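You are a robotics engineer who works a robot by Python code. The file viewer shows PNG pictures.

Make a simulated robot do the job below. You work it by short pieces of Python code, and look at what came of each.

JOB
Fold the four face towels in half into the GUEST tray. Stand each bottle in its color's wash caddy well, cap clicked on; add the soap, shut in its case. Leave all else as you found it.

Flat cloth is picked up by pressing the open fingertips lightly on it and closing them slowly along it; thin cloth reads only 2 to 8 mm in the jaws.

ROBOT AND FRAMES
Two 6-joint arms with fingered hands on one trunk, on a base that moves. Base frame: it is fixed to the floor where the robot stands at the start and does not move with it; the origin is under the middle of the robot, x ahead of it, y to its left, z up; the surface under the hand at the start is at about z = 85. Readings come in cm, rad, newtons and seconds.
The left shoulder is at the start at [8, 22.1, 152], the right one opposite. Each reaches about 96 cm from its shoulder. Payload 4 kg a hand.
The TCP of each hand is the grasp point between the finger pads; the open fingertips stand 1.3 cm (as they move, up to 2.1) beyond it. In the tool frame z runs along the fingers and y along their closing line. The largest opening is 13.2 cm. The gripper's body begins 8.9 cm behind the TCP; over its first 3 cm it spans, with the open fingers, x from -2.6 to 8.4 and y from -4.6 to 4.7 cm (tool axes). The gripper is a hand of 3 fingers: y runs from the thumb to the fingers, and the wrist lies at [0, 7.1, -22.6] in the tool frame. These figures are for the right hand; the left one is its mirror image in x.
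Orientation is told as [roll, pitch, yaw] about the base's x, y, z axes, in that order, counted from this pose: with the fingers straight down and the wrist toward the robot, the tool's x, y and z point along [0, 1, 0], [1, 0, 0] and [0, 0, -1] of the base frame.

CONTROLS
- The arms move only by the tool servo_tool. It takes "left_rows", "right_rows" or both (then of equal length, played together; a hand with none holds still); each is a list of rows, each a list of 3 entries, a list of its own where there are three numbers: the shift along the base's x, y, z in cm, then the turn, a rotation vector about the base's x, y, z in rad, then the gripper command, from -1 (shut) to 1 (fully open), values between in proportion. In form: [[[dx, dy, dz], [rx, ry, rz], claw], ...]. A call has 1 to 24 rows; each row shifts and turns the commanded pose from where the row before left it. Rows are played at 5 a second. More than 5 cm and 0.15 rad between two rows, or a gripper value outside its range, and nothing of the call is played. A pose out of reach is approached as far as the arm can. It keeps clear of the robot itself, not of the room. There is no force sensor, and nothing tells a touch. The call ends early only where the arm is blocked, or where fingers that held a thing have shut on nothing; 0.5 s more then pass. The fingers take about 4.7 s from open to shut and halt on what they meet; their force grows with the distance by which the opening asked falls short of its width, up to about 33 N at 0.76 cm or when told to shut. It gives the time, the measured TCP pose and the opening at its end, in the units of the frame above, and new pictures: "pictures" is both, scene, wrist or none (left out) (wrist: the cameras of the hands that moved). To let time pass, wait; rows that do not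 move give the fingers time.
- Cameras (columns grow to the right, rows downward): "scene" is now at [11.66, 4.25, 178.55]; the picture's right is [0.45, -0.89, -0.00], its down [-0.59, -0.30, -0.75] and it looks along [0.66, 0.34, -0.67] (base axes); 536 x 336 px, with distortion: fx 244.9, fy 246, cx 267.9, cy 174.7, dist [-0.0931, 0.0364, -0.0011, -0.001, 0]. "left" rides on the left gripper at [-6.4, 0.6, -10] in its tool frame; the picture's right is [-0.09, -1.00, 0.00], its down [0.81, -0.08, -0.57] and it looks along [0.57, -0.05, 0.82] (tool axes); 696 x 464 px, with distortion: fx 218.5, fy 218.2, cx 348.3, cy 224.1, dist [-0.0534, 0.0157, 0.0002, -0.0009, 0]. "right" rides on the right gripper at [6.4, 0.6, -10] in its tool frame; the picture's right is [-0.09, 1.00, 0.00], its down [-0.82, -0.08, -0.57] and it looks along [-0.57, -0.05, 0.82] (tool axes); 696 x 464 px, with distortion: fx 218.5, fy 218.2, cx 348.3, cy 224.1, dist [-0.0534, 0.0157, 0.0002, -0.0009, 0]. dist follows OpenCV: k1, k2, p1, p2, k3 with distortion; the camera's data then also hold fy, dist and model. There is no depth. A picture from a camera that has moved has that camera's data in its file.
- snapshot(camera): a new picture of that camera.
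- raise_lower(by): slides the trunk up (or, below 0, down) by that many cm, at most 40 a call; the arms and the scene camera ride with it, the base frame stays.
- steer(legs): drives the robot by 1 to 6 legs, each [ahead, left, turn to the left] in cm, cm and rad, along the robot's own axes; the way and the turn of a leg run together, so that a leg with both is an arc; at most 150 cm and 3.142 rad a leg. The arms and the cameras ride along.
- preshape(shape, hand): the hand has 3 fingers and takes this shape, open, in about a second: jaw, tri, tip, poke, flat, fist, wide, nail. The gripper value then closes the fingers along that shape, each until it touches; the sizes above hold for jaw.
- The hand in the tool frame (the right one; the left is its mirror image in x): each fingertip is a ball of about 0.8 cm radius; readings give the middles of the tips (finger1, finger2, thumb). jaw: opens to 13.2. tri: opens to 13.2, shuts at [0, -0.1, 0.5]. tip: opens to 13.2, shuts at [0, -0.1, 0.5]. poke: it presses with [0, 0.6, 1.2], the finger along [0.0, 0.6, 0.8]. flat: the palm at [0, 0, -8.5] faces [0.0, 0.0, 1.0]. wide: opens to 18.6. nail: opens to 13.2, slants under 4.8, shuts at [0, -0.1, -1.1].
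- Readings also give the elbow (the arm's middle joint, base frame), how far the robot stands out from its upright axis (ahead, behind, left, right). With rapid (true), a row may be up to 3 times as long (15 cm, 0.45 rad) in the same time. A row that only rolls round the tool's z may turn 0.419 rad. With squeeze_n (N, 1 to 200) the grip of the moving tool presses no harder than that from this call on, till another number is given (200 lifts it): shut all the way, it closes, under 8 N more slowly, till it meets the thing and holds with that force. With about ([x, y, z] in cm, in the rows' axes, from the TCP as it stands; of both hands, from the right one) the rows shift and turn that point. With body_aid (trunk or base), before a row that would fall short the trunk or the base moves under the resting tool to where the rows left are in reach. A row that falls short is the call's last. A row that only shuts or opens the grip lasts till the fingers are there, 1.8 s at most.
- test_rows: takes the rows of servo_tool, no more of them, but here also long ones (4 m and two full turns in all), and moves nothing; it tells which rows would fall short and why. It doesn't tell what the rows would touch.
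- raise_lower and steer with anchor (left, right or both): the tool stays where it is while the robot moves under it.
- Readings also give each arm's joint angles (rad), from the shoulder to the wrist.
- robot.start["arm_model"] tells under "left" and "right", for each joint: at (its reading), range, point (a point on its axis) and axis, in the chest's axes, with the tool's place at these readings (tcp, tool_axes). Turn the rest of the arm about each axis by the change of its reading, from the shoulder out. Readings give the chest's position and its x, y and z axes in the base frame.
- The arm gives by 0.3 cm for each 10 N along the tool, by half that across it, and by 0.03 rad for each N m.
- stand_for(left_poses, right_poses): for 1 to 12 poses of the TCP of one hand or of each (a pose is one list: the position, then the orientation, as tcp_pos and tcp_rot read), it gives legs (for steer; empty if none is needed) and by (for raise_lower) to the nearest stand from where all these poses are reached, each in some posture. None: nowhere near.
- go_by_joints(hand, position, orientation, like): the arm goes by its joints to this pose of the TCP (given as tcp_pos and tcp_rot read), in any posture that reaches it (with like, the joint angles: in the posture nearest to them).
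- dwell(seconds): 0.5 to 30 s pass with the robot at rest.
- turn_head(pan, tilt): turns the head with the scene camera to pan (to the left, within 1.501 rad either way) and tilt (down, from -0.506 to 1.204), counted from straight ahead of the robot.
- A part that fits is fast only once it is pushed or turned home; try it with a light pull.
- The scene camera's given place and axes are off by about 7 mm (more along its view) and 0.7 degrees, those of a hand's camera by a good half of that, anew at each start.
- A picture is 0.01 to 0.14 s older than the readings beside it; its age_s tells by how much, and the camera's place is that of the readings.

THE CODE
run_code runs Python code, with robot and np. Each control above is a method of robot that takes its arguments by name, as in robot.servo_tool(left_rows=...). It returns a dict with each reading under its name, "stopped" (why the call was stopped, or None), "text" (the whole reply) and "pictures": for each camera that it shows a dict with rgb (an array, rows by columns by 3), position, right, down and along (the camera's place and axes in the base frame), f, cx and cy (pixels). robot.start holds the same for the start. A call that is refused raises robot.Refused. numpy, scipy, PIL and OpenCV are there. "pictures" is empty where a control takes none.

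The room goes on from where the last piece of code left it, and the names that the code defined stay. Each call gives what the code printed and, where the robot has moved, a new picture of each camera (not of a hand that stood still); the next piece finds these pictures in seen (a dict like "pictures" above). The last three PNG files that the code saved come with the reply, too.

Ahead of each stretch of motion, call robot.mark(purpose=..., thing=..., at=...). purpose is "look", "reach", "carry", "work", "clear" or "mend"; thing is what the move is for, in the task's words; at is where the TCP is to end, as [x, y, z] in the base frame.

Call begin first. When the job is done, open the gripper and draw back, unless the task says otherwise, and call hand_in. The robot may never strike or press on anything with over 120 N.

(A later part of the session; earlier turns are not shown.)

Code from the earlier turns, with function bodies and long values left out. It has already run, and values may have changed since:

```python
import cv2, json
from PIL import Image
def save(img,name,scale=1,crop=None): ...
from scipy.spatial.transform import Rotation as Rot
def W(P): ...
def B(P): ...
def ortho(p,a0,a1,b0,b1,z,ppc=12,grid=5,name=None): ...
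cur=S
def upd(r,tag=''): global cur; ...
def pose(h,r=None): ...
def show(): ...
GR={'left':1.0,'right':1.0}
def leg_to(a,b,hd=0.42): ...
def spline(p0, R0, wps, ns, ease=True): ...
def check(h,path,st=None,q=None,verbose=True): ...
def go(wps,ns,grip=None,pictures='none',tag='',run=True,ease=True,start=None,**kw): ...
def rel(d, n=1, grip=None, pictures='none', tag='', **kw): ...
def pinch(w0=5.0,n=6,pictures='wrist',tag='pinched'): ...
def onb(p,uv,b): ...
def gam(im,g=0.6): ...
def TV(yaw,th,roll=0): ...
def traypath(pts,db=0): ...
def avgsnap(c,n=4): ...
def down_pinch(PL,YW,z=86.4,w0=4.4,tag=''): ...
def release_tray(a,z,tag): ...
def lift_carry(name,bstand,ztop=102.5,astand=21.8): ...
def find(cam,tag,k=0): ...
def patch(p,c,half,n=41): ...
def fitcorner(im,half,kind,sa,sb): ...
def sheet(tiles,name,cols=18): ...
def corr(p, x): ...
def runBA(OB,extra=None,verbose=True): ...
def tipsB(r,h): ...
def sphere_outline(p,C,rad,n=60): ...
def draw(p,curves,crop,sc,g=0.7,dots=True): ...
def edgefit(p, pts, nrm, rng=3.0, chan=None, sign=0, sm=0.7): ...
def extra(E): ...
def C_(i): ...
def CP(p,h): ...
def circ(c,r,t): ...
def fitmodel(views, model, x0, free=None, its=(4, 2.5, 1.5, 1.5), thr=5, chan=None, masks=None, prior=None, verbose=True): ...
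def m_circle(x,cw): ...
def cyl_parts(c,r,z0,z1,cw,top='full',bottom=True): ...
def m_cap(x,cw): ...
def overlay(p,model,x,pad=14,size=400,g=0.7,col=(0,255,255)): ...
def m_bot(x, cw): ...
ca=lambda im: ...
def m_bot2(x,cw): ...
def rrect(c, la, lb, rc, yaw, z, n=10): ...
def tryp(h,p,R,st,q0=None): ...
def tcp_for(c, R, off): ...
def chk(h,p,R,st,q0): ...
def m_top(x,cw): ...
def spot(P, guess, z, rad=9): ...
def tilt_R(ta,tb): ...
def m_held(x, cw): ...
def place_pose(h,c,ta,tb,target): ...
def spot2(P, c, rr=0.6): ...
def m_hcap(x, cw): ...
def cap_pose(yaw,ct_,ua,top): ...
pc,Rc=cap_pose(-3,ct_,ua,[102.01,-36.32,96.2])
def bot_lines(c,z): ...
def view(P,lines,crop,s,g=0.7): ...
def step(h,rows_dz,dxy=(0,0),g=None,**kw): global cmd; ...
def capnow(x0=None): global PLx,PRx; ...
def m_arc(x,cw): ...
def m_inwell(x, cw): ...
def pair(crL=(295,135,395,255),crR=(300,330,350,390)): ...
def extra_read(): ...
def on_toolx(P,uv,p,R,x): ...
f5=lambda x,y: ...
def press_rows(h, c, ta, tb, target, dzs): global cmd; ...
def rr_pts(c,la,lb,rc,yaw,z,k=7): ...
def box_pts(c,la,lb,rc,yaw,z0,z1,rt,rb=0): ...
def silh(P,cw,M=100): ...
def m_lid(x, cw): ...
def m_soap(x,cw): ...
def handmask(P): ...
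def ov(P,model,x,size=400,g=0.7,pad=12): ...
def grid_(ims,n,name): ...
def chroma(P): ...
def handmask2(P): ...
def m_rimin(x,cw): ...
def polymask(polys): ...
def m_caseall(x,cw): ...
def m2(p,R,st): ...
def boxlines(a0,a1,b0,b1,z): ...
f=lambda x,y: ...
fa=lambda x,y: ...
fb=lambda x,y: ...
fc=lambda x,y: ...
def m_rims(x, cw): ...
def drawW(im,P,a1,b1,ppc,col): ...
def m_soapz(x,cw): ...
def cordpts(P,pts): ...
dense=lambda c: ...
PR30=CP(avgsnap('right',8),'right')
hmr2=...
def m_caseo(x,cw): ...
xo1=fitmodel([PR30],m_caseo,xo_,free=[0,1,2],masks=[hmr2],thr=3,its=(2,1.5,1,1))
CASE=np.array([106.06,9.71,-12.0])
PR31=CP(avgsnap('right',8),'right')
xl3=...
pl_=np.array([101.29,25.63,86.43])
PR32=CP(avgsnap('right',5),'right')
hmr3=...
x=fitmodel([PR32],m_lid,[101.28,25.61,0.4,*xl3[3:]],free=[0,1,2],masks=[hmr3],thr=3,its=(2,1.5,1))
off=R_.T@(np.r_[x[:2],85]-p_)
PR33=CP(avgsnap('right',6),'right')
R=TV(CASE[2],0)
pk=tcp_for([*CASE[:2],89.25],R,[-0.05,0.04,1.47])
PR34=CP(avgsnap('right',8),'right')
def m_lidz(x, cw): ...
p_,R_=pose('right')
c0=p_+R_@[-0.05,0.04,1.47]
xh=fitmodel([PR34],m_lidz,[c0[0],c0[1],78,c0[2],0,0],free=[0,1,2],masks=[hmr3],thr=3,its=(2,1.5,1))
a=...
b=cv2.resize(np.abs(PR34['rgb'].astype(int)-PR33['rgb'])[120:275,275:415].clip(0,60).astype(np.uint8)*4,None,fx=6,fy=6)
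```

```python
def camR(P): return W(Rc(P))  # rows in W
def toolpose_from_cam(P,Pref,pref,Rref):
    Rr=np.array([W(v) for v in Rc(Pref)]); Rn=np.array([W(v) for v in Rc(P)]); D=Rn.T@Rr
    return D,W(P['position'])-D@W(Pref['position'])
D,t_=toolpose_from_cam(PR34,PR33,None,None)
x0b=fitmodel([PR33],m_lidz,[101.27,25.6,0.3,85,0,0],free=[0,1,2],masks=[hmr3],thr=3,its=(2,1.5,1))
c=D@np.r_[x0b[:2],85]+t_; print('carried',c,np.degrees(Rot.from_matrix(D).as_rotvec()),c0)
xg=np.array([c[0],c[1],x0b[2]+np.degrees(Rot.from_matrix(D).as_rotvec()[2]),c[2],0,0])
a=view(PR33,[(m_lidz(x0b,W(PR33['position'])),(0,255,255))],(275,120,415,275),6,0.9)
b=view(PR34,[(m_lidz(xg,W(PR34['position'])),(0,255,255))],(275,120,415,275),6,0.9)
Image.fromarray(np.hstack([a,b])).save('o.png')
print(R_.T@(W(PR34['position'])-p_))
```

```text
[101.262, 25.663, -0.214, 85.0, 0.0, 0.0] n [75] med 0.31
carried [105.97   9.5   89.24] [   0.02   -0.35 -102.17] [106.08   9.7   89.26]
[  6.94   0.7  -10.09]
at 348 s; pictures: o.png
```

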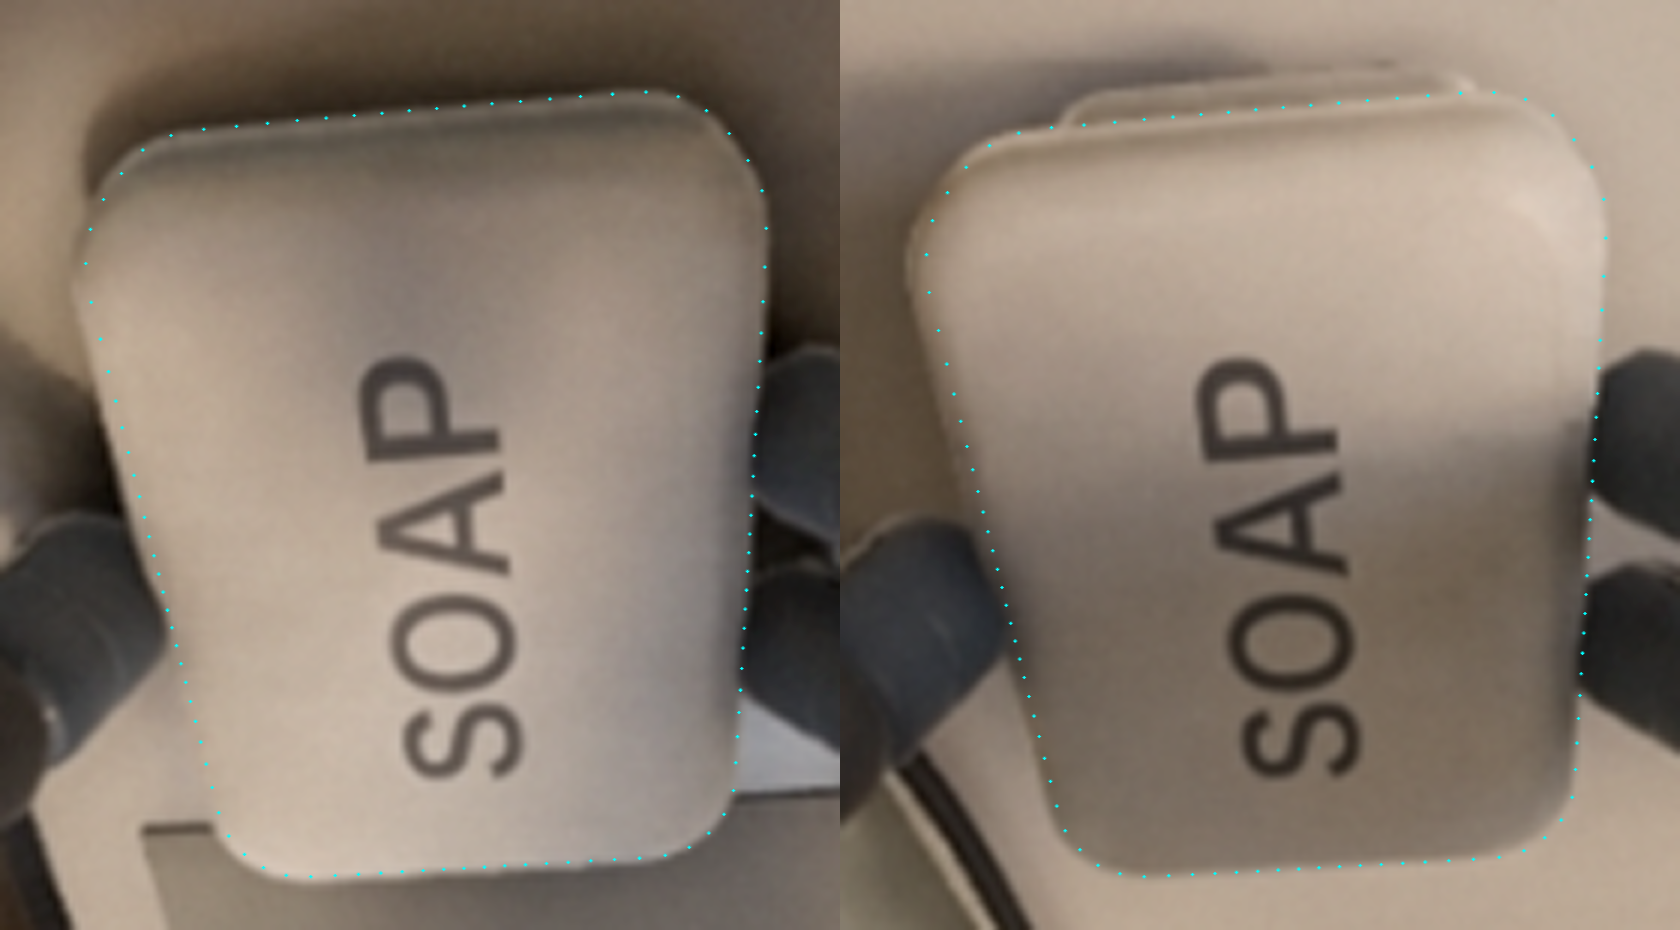

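```python
def m_lidw(x,cw): # a,b,yaw,z0,ta,tb,la,lb
    Pn=box_pts((0,0),x[6],x[7],0.97,x[2],0,1.571,0.72)@tilt_R(x[4],x[5]).T+[x[0],x[1],x[3]]
    return [silh(Pn,cw)]
xa=fitmodel([PR32],m_lidw,[101.26,25.6,0.3,85,0,0,8.0,5.85],free=[0,1,2,6,7],masks=[hmr3],thr=2.5,its=(1.5,1,1))
PR35=CP(avgsnap('right',14),'right')
xh=fitmodel([PR35],m_lidw,[106.02,9.49,78,89.24,0,0,xa[6],xa[7]],free=[0,1,2],masks=[hmr3],thr=2,its=(1.5,1,1))
xo2=fitmodel([PR35],m_caseo,xo1,free=[0,1],masks=[lambda U:U[:,1]<139],thr=2,its=(1.5,1,1))
a=view(PR35,[(m_lidw(xh,W(PR35['position'])),(0,255,255)),(m_caseo(xo2,W(PR35['position'])),(255,0,255))],(275,120,415,275),6,1.0)
Image.fromarray(a).save('o.png')
```

```text
[101.25, 25.645, 0.039, 85.0, 0.0, 0.0, 7.992, 5.81] n [82] med 0.15
[106.043, 9.481, 77.924, 89.24, 0.0, 0.0, 7.992, 5.81] n [87] med 0.30
[106.081, 9.692, -11.98, 5.003, 7.175, 0.648, 87.873, 0.23] n [17] med 0.10
at 348 s; pictures: o.png
```

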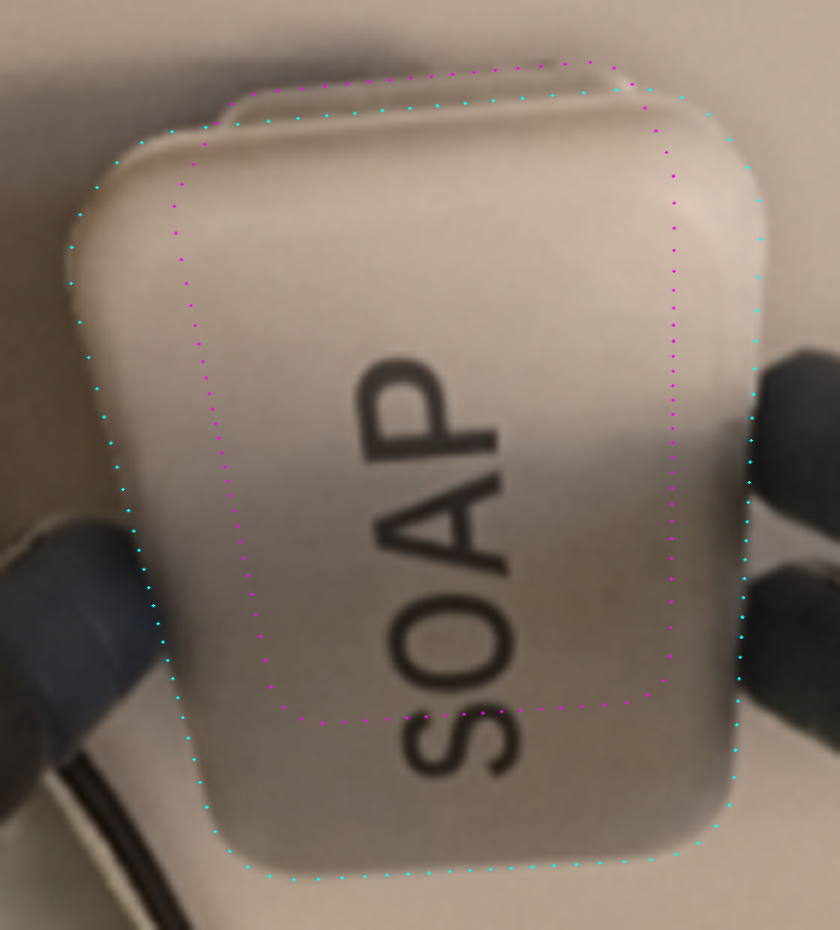

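```python
robot.mark(purpose='work',thing='soap case lid',at=B([106.1,9.7,88.3]).tolist())
cmd=pose('right')[0][2]
step('right',[-0.4,-0.4],dxy=(0.04,0.2))
def lidnow(z0,fitcase=True):
    global PRx
    PRx=CP(avgsnap('right',10),'right')
    D,t_=toolpose_from_cam(PRx,PR35,None,None); c=D@np.r_[xh[:2],89.24]+t_
    x=fitmodel([PRx],m_lidw,[c[0],c[1],xh[2]+np.degrees(Rot.from_matrix(D).as_rotvec()[2]),c[2],0,0,xa[6],xa[7]],free=[0,1,2],masks=[hmr3],thr=2,its=(1.5,1,1))
    return x
x=lidnow(88.44)
d=np.array([106.075,9.70])-x[:2]; print('off',d)
if np.linalg.norm(d)<0.2:
    step('right',[-0.3,-0.35,-0.35],dxy=tuple(d*(np.linalg.norm(d)>0.06)))
    x=lidnow(87.4)
a=view(PRx,[(m_lidw(x,W(PRx['position'])),(0,255,255)),(m_caseo(xo2,W(PRx['position'])),(255,0,255))],(275,120,415,275),6,1.0)
Image.fromarray(a).save('o.png')
```

```text
cmd 89.93 tcp [106.09   9.8   89.91] lag -0.02 z [ 0. -0. -1.] w 5.35 [[1.18, 3.53, 0.45], [-1.17, 3.49, 0.4], [0.02, -3.46, 0.42]]
[106.015, 9.645, 77.899, 88.408, 0.0, 0.0, 7.992, 5.81] n [86] med 0.31
off [0.06 0.06]
cmd 88.93 tcp [106.19   9.88  88.95] lag 0.02 z [ 0. -0. -1.] w 5.35 [[1.18, 3.53, 0.45], [-1.17, 3.49, 0.4], [0.02, -3.46, 0.42]]
[106.113, 9.637, 78.06, 87.459, 0.0, 0.0, 7.992, 5.81] n [73] med 0.23
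at 350 s; pictures: scene, right, o.png
```

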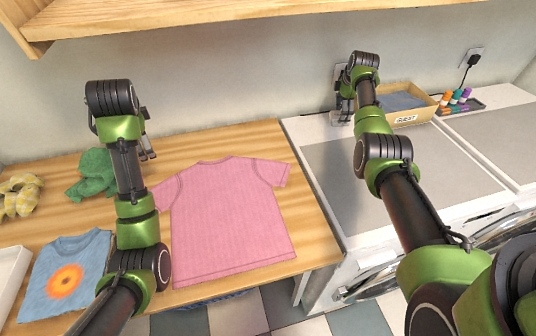

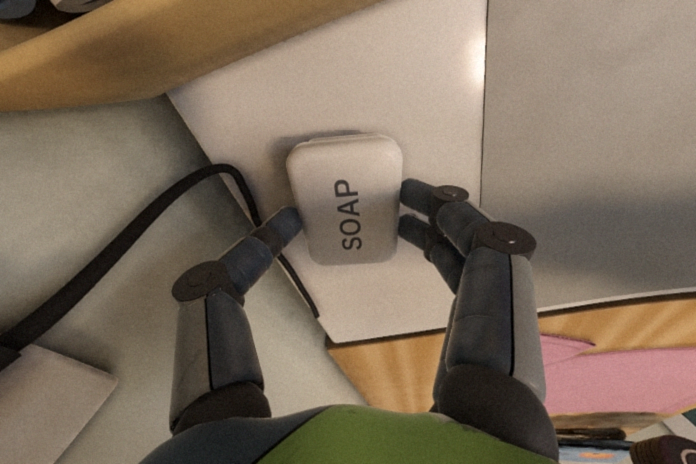

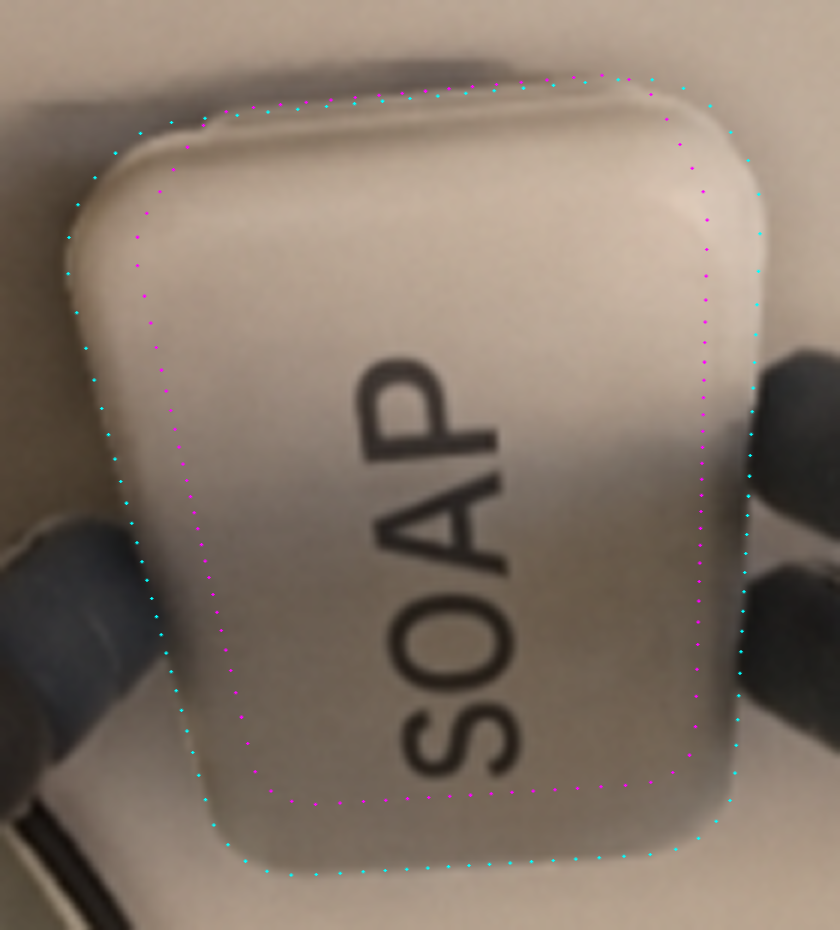

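```python
step('right',[-0.35,-0.35,-0.3])
x=lidnow(86.6)
a=view(PRx,[(m_lidw(x,W(PRx['position'])),(0,255,255))],(275,120,415,275),6,1.0)
Image.fromarray(a).save('o.png')
```

```text
cmd 87.93 tcp [106.19   9.86  88.38] lag 0.45 z [ 0. -0. -1.] w 5.35 [[1.18, 3.53, 0.45], [-1.17, 3.49, 0.4], [0.02, -3.46, 0.42]]
[106.127, 9.714, 77.746, 86.886, 0.0, 0.0, 7.992, 5.81] n [90] med 0.19
at 351 s; pictures: scene, right, o.png
```

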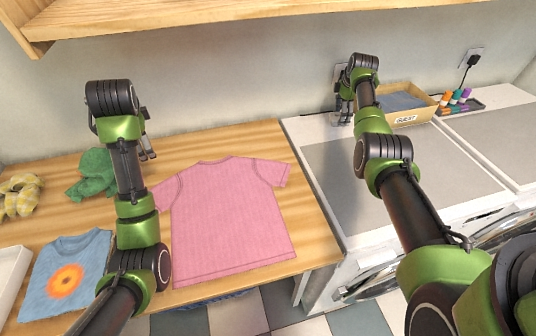

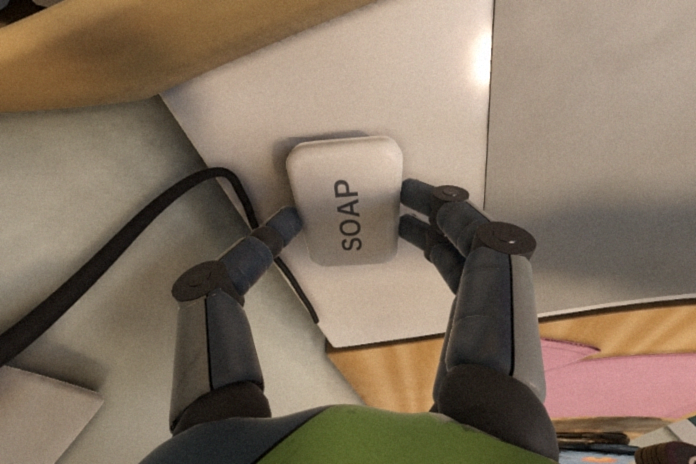

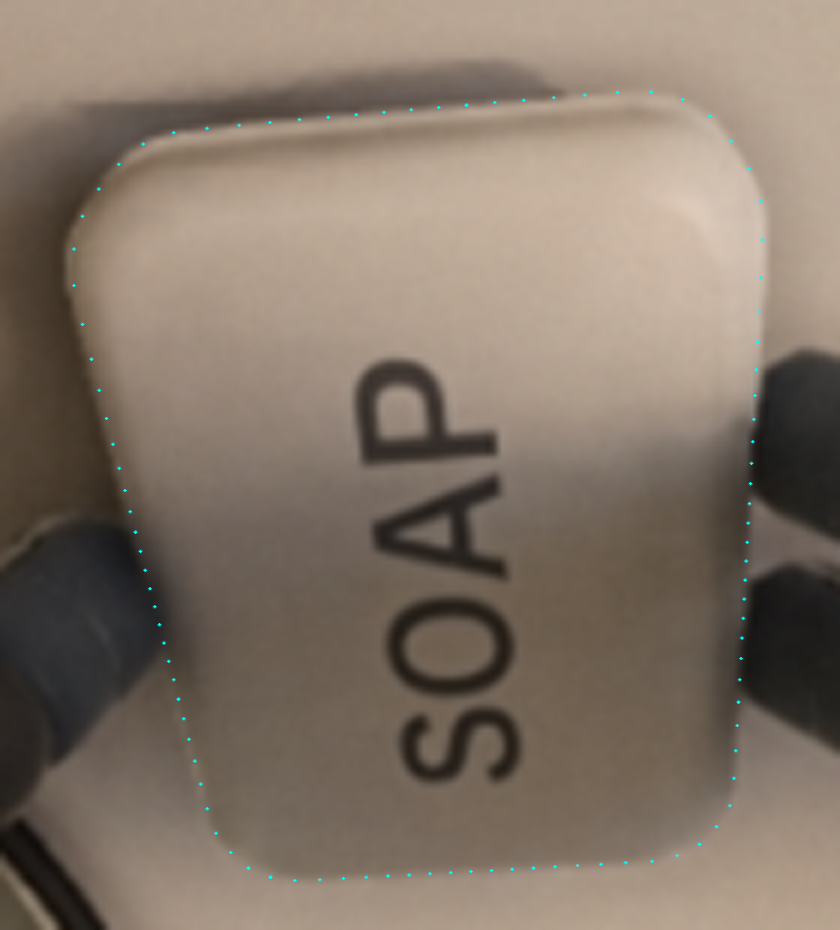

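```python
def letters(P,z):
    im=ortho(P,102,110,5.7,13.7,z,ppc=40,grid=0).astype(np.float32).mean(2)
    return im/cv2.GaussianBlur(im,(0,0),14)
def lidshift(Pa,Pb,z=88.5):
    a,b=letters(Pa,z),letters(Pb,z); m=np.zeros(a.shape,np.uint8); m[110:210,50:270]=1
    w=np.eye(2,3,dtype=np.float32); cc,w=cv2.findTransformECC(a,b,w,cv2.MOTION_TRANSLATION,(3,100,1e-5),m,3)
    db,da=-w[0,2]/40,-w[1,2]/40; c=W(Pb['position']); k=(c[2]-z)/(9.7-c[1])
    print('apparent da %.3f db %.3f -> dz about %.3f'%(da,db,db*k),'cam',c)
Pref=PRx
step('right',[-0.2,-0.3,-0.3,0],squeeze_n=28)
P_a=CP(avgsnap('right',10),'right'); lidshift(Pref,P_a)
step('right',[-0.3,-0.3,-0.25,0])
P_b=CP(avgsnap('right',10),'right'); lidshift(Pref,P_b)
save(gam(np.hstack([p['rgb'][100:300,250:450] for p in (Pref,P_a,P_b)]),0.85),'r.png',2.7)
```

```text
cmd 87.13 tcp [106.21   9.87  88.24] lag 1.11 z [ 0.01 -0.01 -1.  ] w 5.27 [[1.18, 3.53, 0.45], [-1.17, 3.49, 0.4], [-0.06, -3.41, 0.28]]
apparent da -0.004 db -0.005 -> dz about -0.007 cam [104.04   3.28  98.36]
cmd 86.28 tcp [106.26   9.85  88.13] lag 1.85 z [ 0.01 -0.   -1.  ] w 5.31 [[1.18, 3.47, 0.36], [-1.14, 3.52, 0.42], [-0.06, -3.41, 0.28]]
apparent da 0.004 db -0.014 -> dz about -0.020 cam [104.06   3.23  98.21]
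at 353 s; pictures: scene, r.png
```

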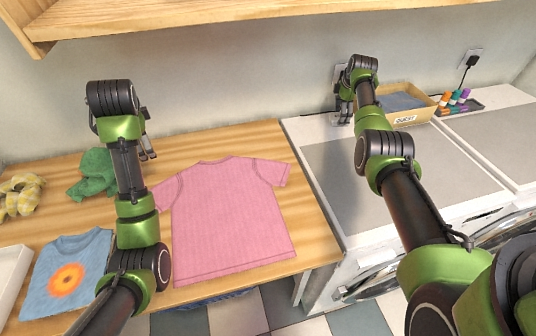

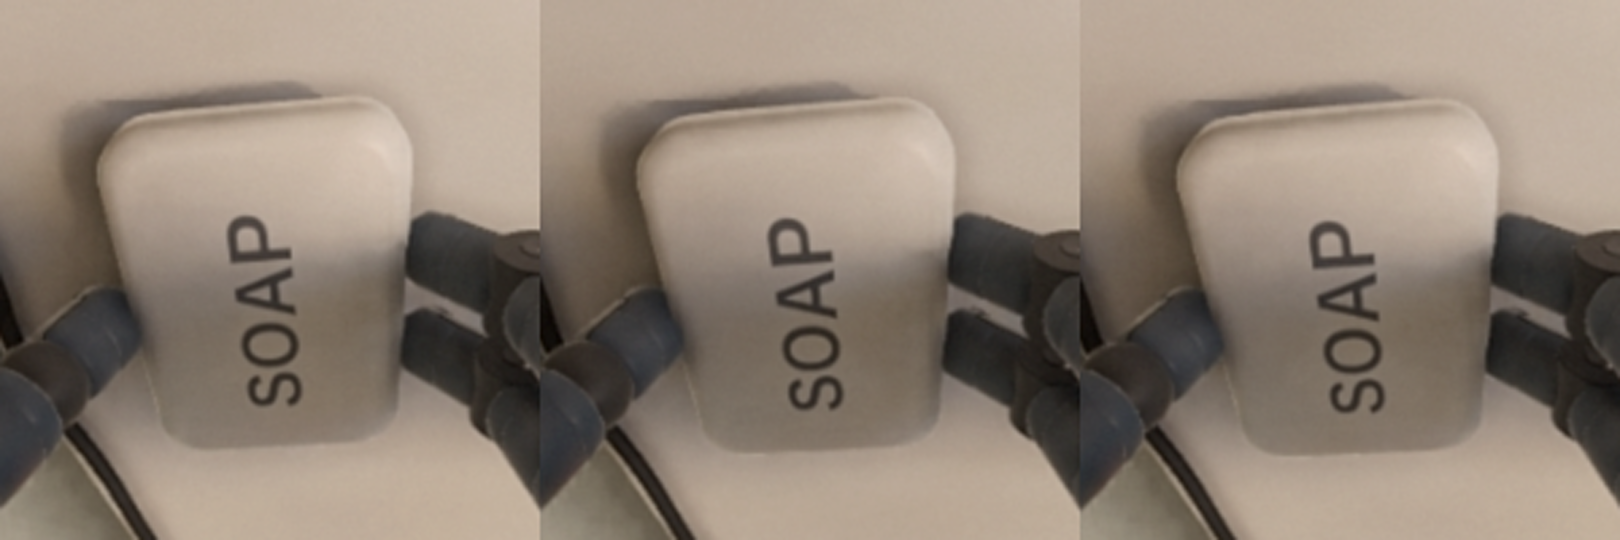

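```python
S0=avgsnap('scene',6)
up=88.35+1.0-cmd
step('right',[up*0.35,up*0.3,up*0.2,up*0.15])
P_c=CP(avgsnap('right',10),'right'); S1=avgsnap('scene',6)
a=view(P_c,[(m_caseo(xo2,W(P_c['position']))[0][::3][None],(255,0,255))],(275,110,415,275),5,1.0)
b=np.vstack([cv2.resize(s['rgb'][100:133,322:366],(550,412),interpolation=cv2.INTER_CUBIC) for s in (S0,S1)])
Image.fromarray(np.hstack([a[:824],b])).save('o.png')
```

```text
cmd 89.35 tcp [106.22   9.85  89.32] lag -0.03 z [ 0.  0. -1.] w 5.31 [[1.16, 3.55, 0.54], [-1.15, 3.58, 0.48], [-0.06, -3.41, 0.28]]
at 354 s; pictures: scene, right, o.png
```

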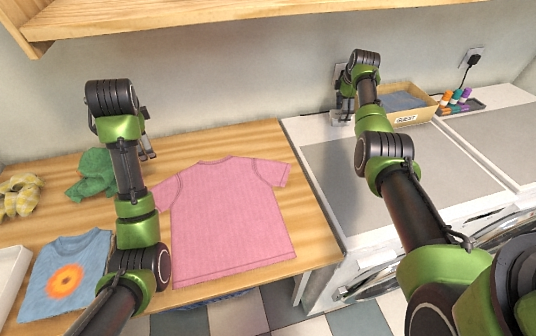

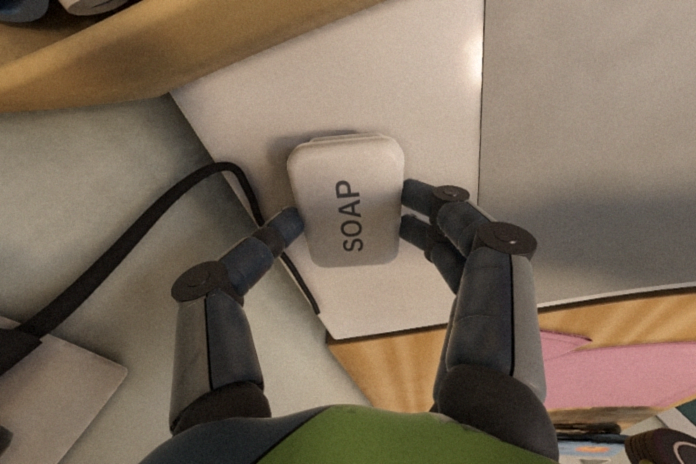

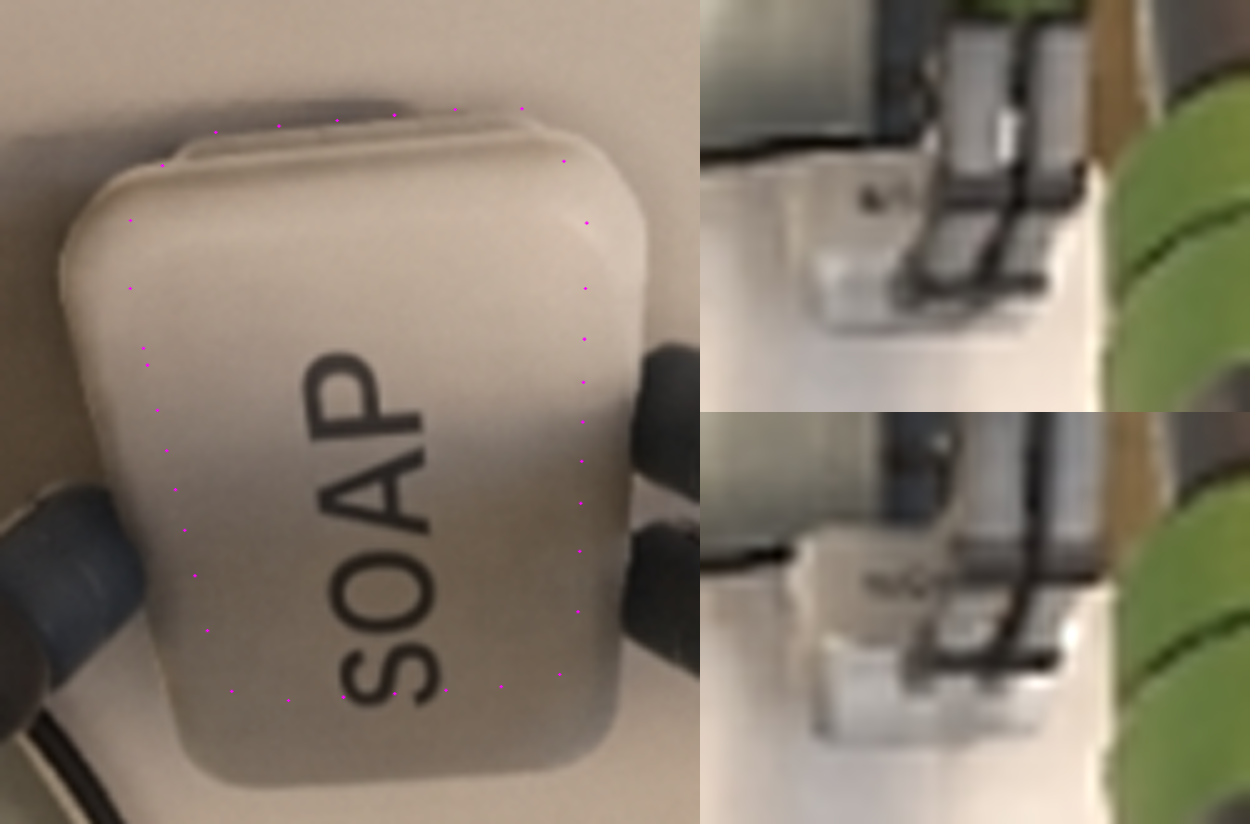

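```python
robot.mark(purpose='mend',thing='soap case lid',at=B([106.2,9.85,91.0]).tolist())
step('right',[0.9,0.8],squeeze_n=200)
PRx=CP(avgsnap('right',14),'right')
D,t_=toolpose_from_cam(PRx,PR35,None,None); c=D@np.r_[xh[:2],89.24]+t_; print(c)
x=fitmodel([PRx],m_lidw,[c[0]-0.05,c[1],78,c[2]+0.1,0,0,xa[6],xa[7]],free=[0,1,2],masks=[hmr3],thr=2,its=(2,1.5,1,1))
x6=fitmodel([PRx],m_lidw,x,free=[0,1,2,3,4,5],masks=[hmr3],thr=2,its=(1.5,1,1))
x6_=fitmodel([PR35],m_lidw,xh,free=[0,1,2,3,4,5],masks=[hmr3],thr=2,its=(1.5,1,1))
xo4=fitmodel([PRx],m_caseo,xo2,free=[0,1,2],masks=[lambda U:U[:,1]<139],thr=2,its=(1.5,1,1))
a=view(PRx,[(m_lidw(x6,W(PRx['position'])),(0,255,255)),(m_caseo(xo4,W(PRx['position'])),(255,0,255))],(275,120,415,275),6,1.0)
Image.fromarray(a).save('o.png')
```

```text
cmd 91.05 tcp [106.19   9.9   90.99] lag -0.06 z [ 0.  0. -1.] w 5.31 [[1.16, 3.55, 0.54], [-1.15, 3.58, 0.48], [0.01, -3.37, 0.25]]
[106.13   9.73  89.49]
[106.063, 9.758, 77.786, 89.586, 0.0, 0.0, 7.992, 5.81] n [87] med 0.20
[106.052, 9.734, 77.763, 89.649, -0.007, 0.013, 7.992, 5.81] n [87] med 0.11
[106.043, 9.469, 77.744, 89.243, -0.001, 0.023, 7.992, 5.81] n [91] med 0.11
[106.065, 9.734, -12.436, 5.003, 7.175, 0.648, 87.873, 0.23] n [20] med 0.10
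at 355 s; pictures: scene, right, o.png
```

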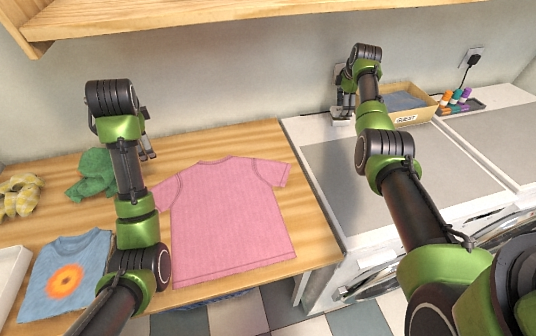

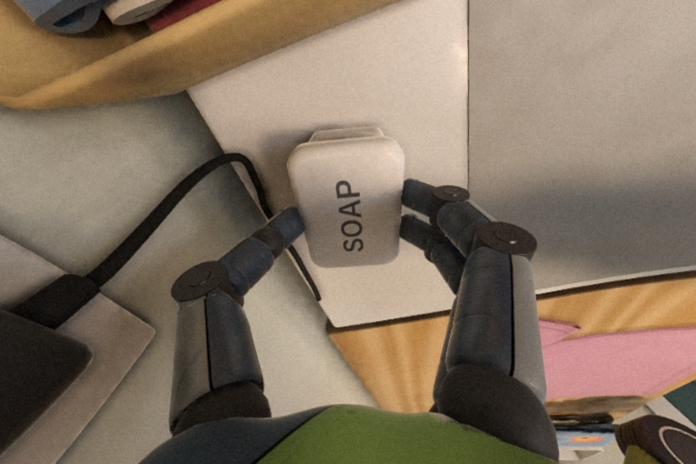

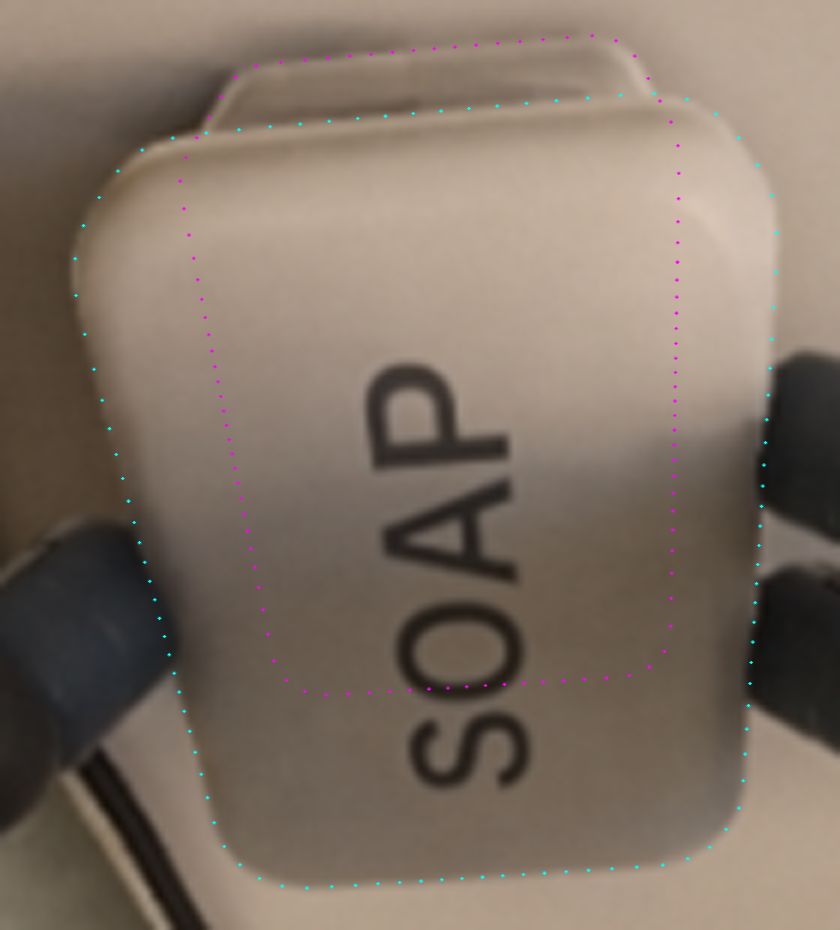

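```python
robot.mark(purpose='work',thing='soap case lid',at=B([106.2,9.87,88.1]).tolist())
def lidshift(Pa,Pb,z=88.5):
    a,b=letters(Pa,z),letters(Pb,z); m=np.zeros(a.shape,np.uint8); m[110:210,50:270]=1
    w=np.eye(2,3,dtype=np.float32); cc,w=cv2.findTransformECC(a,b,w,cv2.MOTION_TRANSLATION,(3,100,1e-5),m,3)
    db,da=-w[0,2]/40,-w[1,2]/40; c=W(Pb['position']); k=(c[2]-z)/(9.7-c[1])
    print('apparent da %.3f db %.3f -> dz about %.3f'%(da,db,db*k),'cam',c,'chest',cur['chest axes'][2]); return db*k
step('right',[-0.5,-0.7,-0.7,-0.6,-0.55,-0.5,-0.45,-0.45,-0.35,0])
P_a=CP(avgsnap('right',10),'right'); dz=lidshift(Pref,P_a)
if dz>-0.08:
    step('right',[-0.25,-0.25,0])
    P_b=CP(avgsnap('right',10),'right'); dz=lidshift(Pref,P_b)
save(gam(np.hstack([p['rgb'][100:300,250:450] for p in (Pref,P_a,P_b)]),0.85),'r.png',2.7)
```

```text
cmd 86.25 tcp [106.24   9.89  88.11] lag 1.86 z [ 0.01 -0.   -1.  ] w 5.33 [[1.17, 3.45, 0.44], [-1.18, 3.53, 0.41], [0.01, -3.37, 0.25]]
apparent da -0.031 db 0.058 -> dz about 0.088 cam [104.06   3.27  98.21] chest [-0.0001, 0.0012, 1.0]
cmd 85.75 tcp [106.29   9.89  88.01] lag 2.26 z [ 0.01 -0.   -1.  ] w 5.4 [[1.2, 3.64, 0.38], [-1.18, 3.53, 0.41], [0.13, -3.38, 0.2]]
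apparent da -0.045 db 0.028 -> dz about 0.042 cam [104.05   3.27  98.1 ] chest [-0.001, 0.0012, 1.0]
at 358 s; pictures: scene, right, r.png
```

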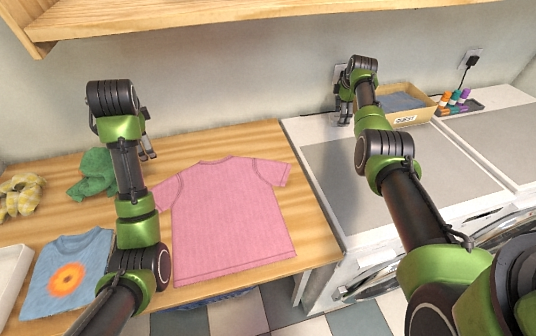

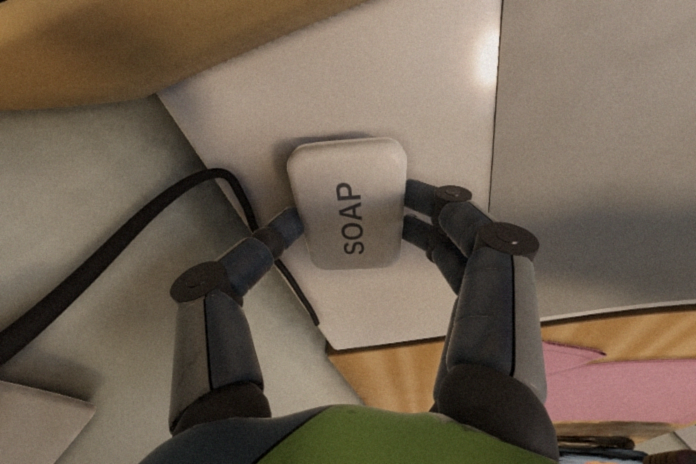

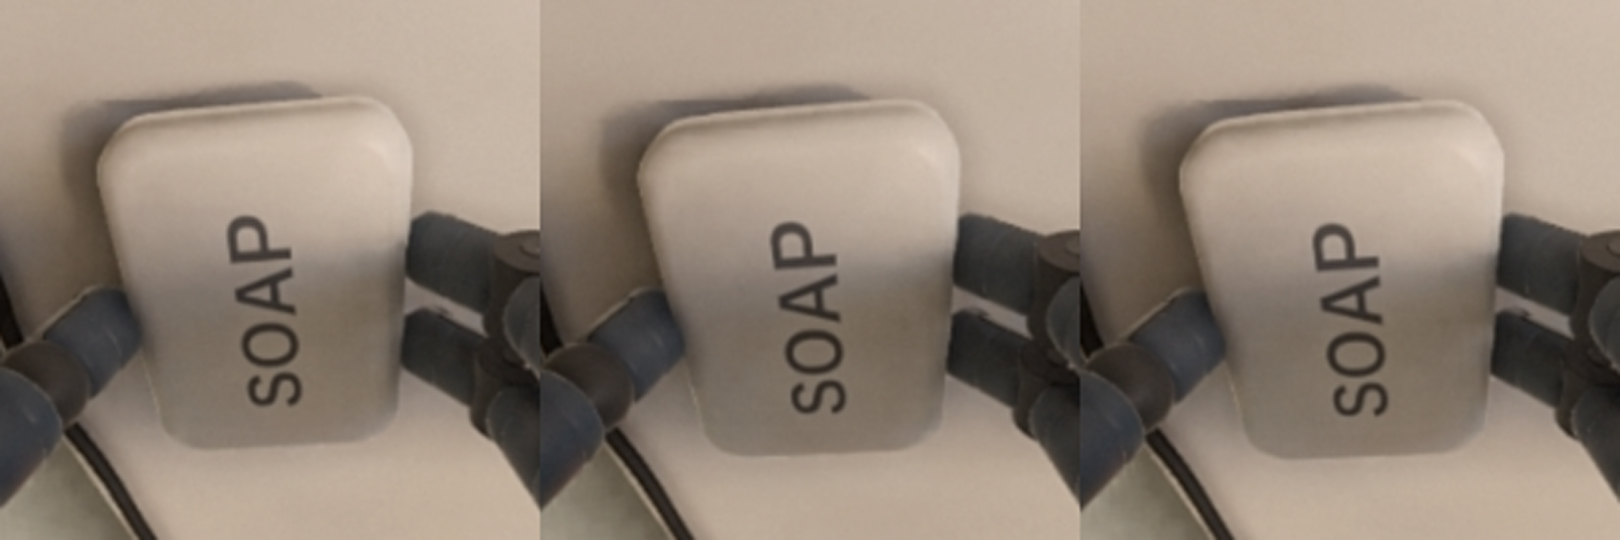

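```python
for P_ in (Pref,P_a,P_b): fitmodel([P_],m_lidw,[106.1,9.72,77.8,86.95,0,0,xa[6],xa[7]],free=[0,1,2,3],masks=[hmr3],thr=2,its=(2,1.5,1,1))
S0=avgsnap('scene',6)
up=88.3+1.0-cmd
step('right',[up*0.35,up*0.3,up*0.2,up*0.15])
P_c=CP(avgsnap('right',10),'right'); S1=avgsnap('scene',6)
a=view(P_c,[(m_caseo(xo4,W(P_c['position']))[0][::3][None],(255,0,255))],(275,110,415,275),5,1.0)
b=np.vstack([cv2.resize(s['rgb'][100:133,322:366],(550,412),interpolation=cv2.INTER_CUBIC) for s in (S0,S1)])
Image.fromarray(np.hstack([a[:824],b])).save('o.png')
```

```text
[106.126, 9.714, 77.735, 86.889, 0.0, 0.0, 7.992, 5.81] n [89] med 0.17
[106.102, 9.753, 77.722, 86.917, 0.0, 0.0, 7.992, 5.81] n [79] med 0.21
[106.104, 9.741, 78.02, 86.882, 0.0, 0.0, 7.992, 5.81] n [73] med 0.19
cmd 89.30 tcp [106.14   9.88  89.27] lag -0.03 z [ 0.  0. -1.] w 5.4 [[1.23, 3.61, 0.57], [-1.28, 3.63, 0.47], [0.13, -3.38, 0.2]]
at 359 s; pictures: scene, right, o.png
```

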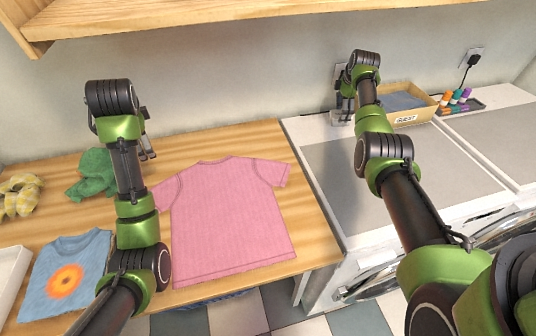

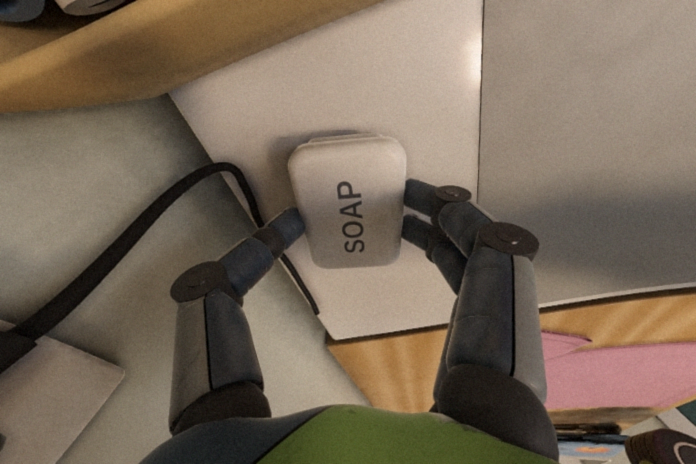

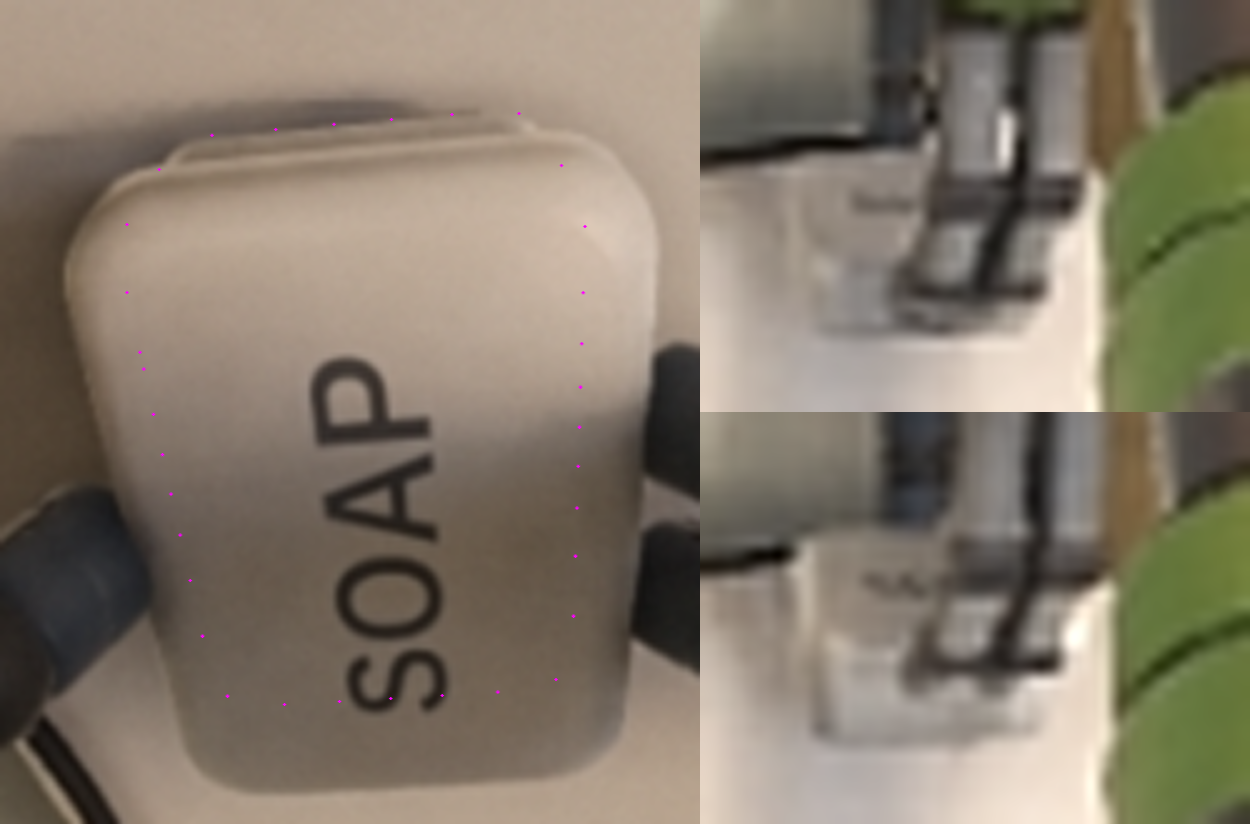

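```python
show(); print('cmd',cmd,GR)
def camrot(Pa,Pb):
    D,_=toolpose_from_cam(Pb,Pa,None,None); return np.round(Rot.from_matrix(D).as_rotvec(),4).tolist()
for n,P_ in (('lag .45',Pref),('lag 1.86',P_a),('lag 2.26',P_b)): print(n,camrot(P_c,P_),W(P_['position']))
Pn=CP(avgsnap('right',10),'right'); print('now',camrot(P_c,Pn),W(Pn['position']),W(P_c['position']))
x=fitmodel([Pn],m_lidw,[106.0,9.75,77.8,87.95,0,0,xa[6],xa[7]],free=[0,1,2,3,4,5],masks=[hmr3],thr=2,its=(2,1.5,1,1))
xo5=fitmodel([Pn],m_caseo,xo4,free=[0,1,2],masks=[lambda U:U[:,1]<141],thr=2,its=(1.5,1,1))
save(gam(Pn['rgb'],0.85),'r.png',4,(240,90,470,320))
```

```text
t 359.3 stand [ 26.45  60.48  -0.03 118.28]
left [96.07 76.61 97.54] z [ 0.14  0.02 -0.99] y [-0.98 -0.15 -0.14] w 3.53 q [-0.11  0.75  1.78 -0.22 -1.71 -2.97] tips [[-1.16, 2.49, 0.5], [1.22, 2.5, 0.52], [-0.04, -2.63, 0.34]]
right [106.14   9.88  89.27] z [ 0.  0. -1.] y [-0.98  0.21 -0.  ] w 5.4 q [ 0.36  1.18  0.64  0.13 -1.13  2.95] tips [[1.23, 3.61, 0.57], [-1.28, 3.63, 0.47], [0.13, -3.38, 0.2]]
cmd 89.3 {'left': -0.4696969696969697, 'right': -1.0}
lag .45 [-0.0071, -0.0012, 0.0004] [104.05   3.25  98.49]
lag 1.86 [-0.0052, -0.0054, -0.0002] [104.06   3.27  98.21]
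lag 2.26 [-0.0071, -0.0089, -0.0004] [104.05   3.27  98.1 ]
now [0.0, 0.0, 0.0] [104.01   3.19  99.33] [104.01   3.19  99.33]
[105.93, 9.739, 77.869, 88.052, 0.003, 0.012, 7.992, 5.81] n [76] med 0.11
[106.063, 9.764, -12.246, 5.003, 7.175, 0.648, 87.873, 0.23] n [16] med 0.09
at 359 s; pictures: r.png
```

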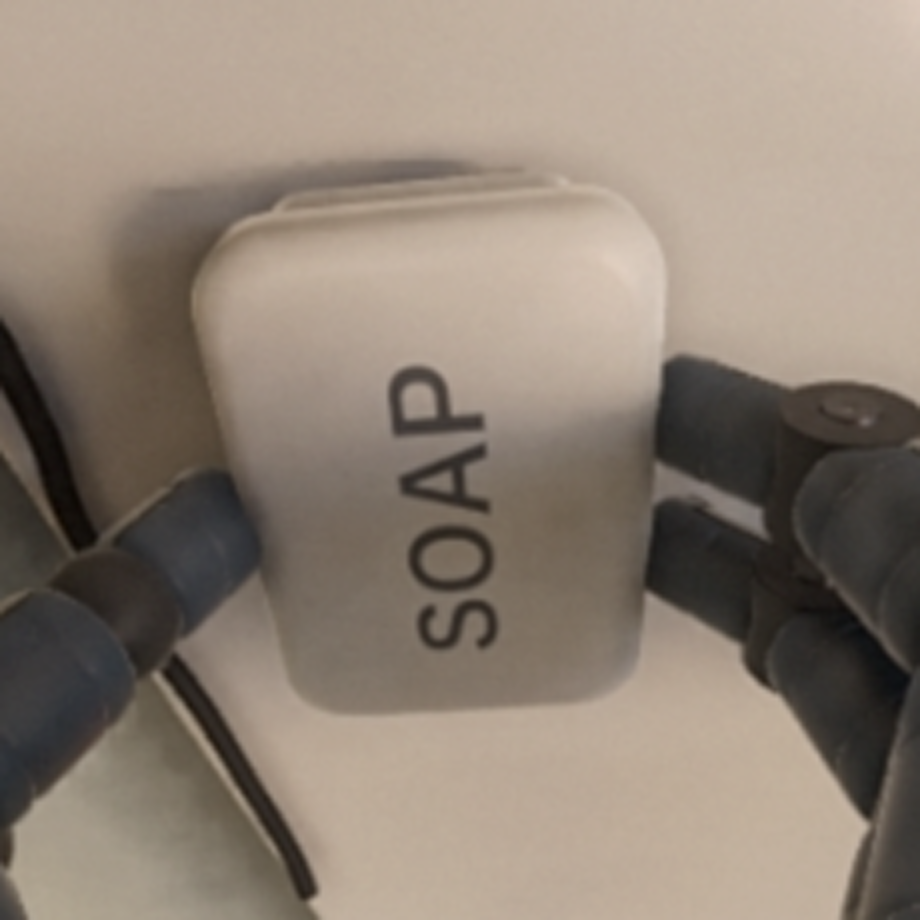

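```python
robot.mark(purpose='mend',thing='soap case lid',at=B([106.27,9.9,91.2]).tolist())
step('right',[1.0,0.9],dxy=(0.12,0.01))
PRx=CP(avgsnap('right',12),'right')
x=fitmodel([PRx],m_lidw,[106.05,9.75,77.8,89.95,0,0.01,xa[6],xa[7]],free=[0,1,2,3],masks=[hmr3],thr=2,its=(2,1.5,1,1))
xo5=fitmodel([PRx],m_caseo,xo5,free=[0,1,2],masks=[lambda U:U[:,1]<139],thr=2,its=(1.5,1,1))
d=xo5[:2]-x[:2]; print('off',d)
if np.linalg.norm(d)<0.3:
    robot.mark(purpose='work',thing='soap case lid',at=B([106.3,9.9,87.9]).tolist())
    step('right',[-0.55,-0.75,-0.75,-0.65,-0.6,-0.55,-0.5,-0.45,-0.3,0],dxy=tuple(d))
    Pq=[CP(avgsnap('right',10),'right')]; z_prev=pose('right')[0][2]
    for k in range(3):
        step('right',[-0.2,-0.17,0])
        Pq.append(CP(avgsnap('right',10),'right')); dz=lidshift(Pq[0],Pq[-1]); z=pose('right')[0][2]
        if dz<-0.11 or z_prev-z>0.22 or cur['stopped']: break
        z_prev=z
    for P_ in Pq: fitmodel([P_],m_lidw,[106.1,9.74,77.8,86.9,0,0,xa[6],xa[7]],free=[0,1,2,3],masks=[hmr3],thr=2,its=(2,1.5,1,1))
    save(gam(np.hstack([p['rgb'][100:300,250:450] for p in (Pq[0],Pq[-1])]),0.85),'r.png',3.5)
```

```text
cmd 91.20 tcp [106.32   9.9   91.14] lag -0.06 z [ 0.  0. -1.] w 5.4 [[1.23, 3.61, 0.57], [-1.28, 3.63, 0.47], [0.13, -3.38, 0.2]]
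[106.105, 9.771, 77.799, 89.906, 0.0, 0.01, 7.992, 5.81] n [74] med 0.11
[106.068, 9.764, -12.532, 5.003, 7.175, 0.648, 87.873, 0.23] n [23] med 0.10
off [-0.04 -0.01]
cmd 86.10 tcp [106.33   9.9   88.01] lag 1.91 z [ 0.01 -0.   -1.  ] w 5.4 [[1.22, 3.56, 0.4], [-1.18, 3.62, 0.39], [0.02, -3.15, 0.3]]
cmd 85.73 tcp [106.34   9.91  87.94] lag 2.21 z [ 0.01 -0.   -1.  ] w 5.4 [[1.22, 3.56, 0.4], [-1.18, 3.62, 0.39], [0.02, -3.15, 0.3]]
apparent da 0.004 db 0.006 -> dz about 0.010 cam [104.12   3.29  98.03] chest [-0.0011, 0.0012, 1.0]
cmd 85.36 tcp [106.38   9.96  86.79] lag 1.43 z [ 0.01  0.   -1.  ] w 4.98 [[1.14, 3.36, 0.44], [-1.24, 3.27, 0.36], [-0.01, -2.84, 0.03]]
Traceback (most recent call last):
  File "code159", line 14, in <module>
    Pq.append(CP(avgsnap('right',10),'right')); dz=lidshift(Pq[0],Pq[-1]); z=pose('right')[0][2]
                                                   ~~~~~~~~^^^^^^^^^^^^^^
  File "code156", line 5, in lidshift
    w=np.eye(2,3,dtype=np.float32); cc,w=cv2.findTransformECC(a,b,w,cv2.MOTION_TRANSLATION,(3,100,1e-5),m,3)
                                         ~~~~~~~~~~~~~~~~~~~~^^^^^^^^^^^^^^^^^^^^^^^^^^^^^^^^^^^^^^^^^^^^^^^
cv2.error: OpenCV(4.12.0) /io/opencv/modules/video/src/ecc.cpp:589: error: (-7:Iterations do not converge) The algorithm stopped before its convergence. The correlation is going to be minimized. Images may be uncorrelated or non-overlapped in function 'findTransformECC'
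at 364 s; pictures: scene, right
```

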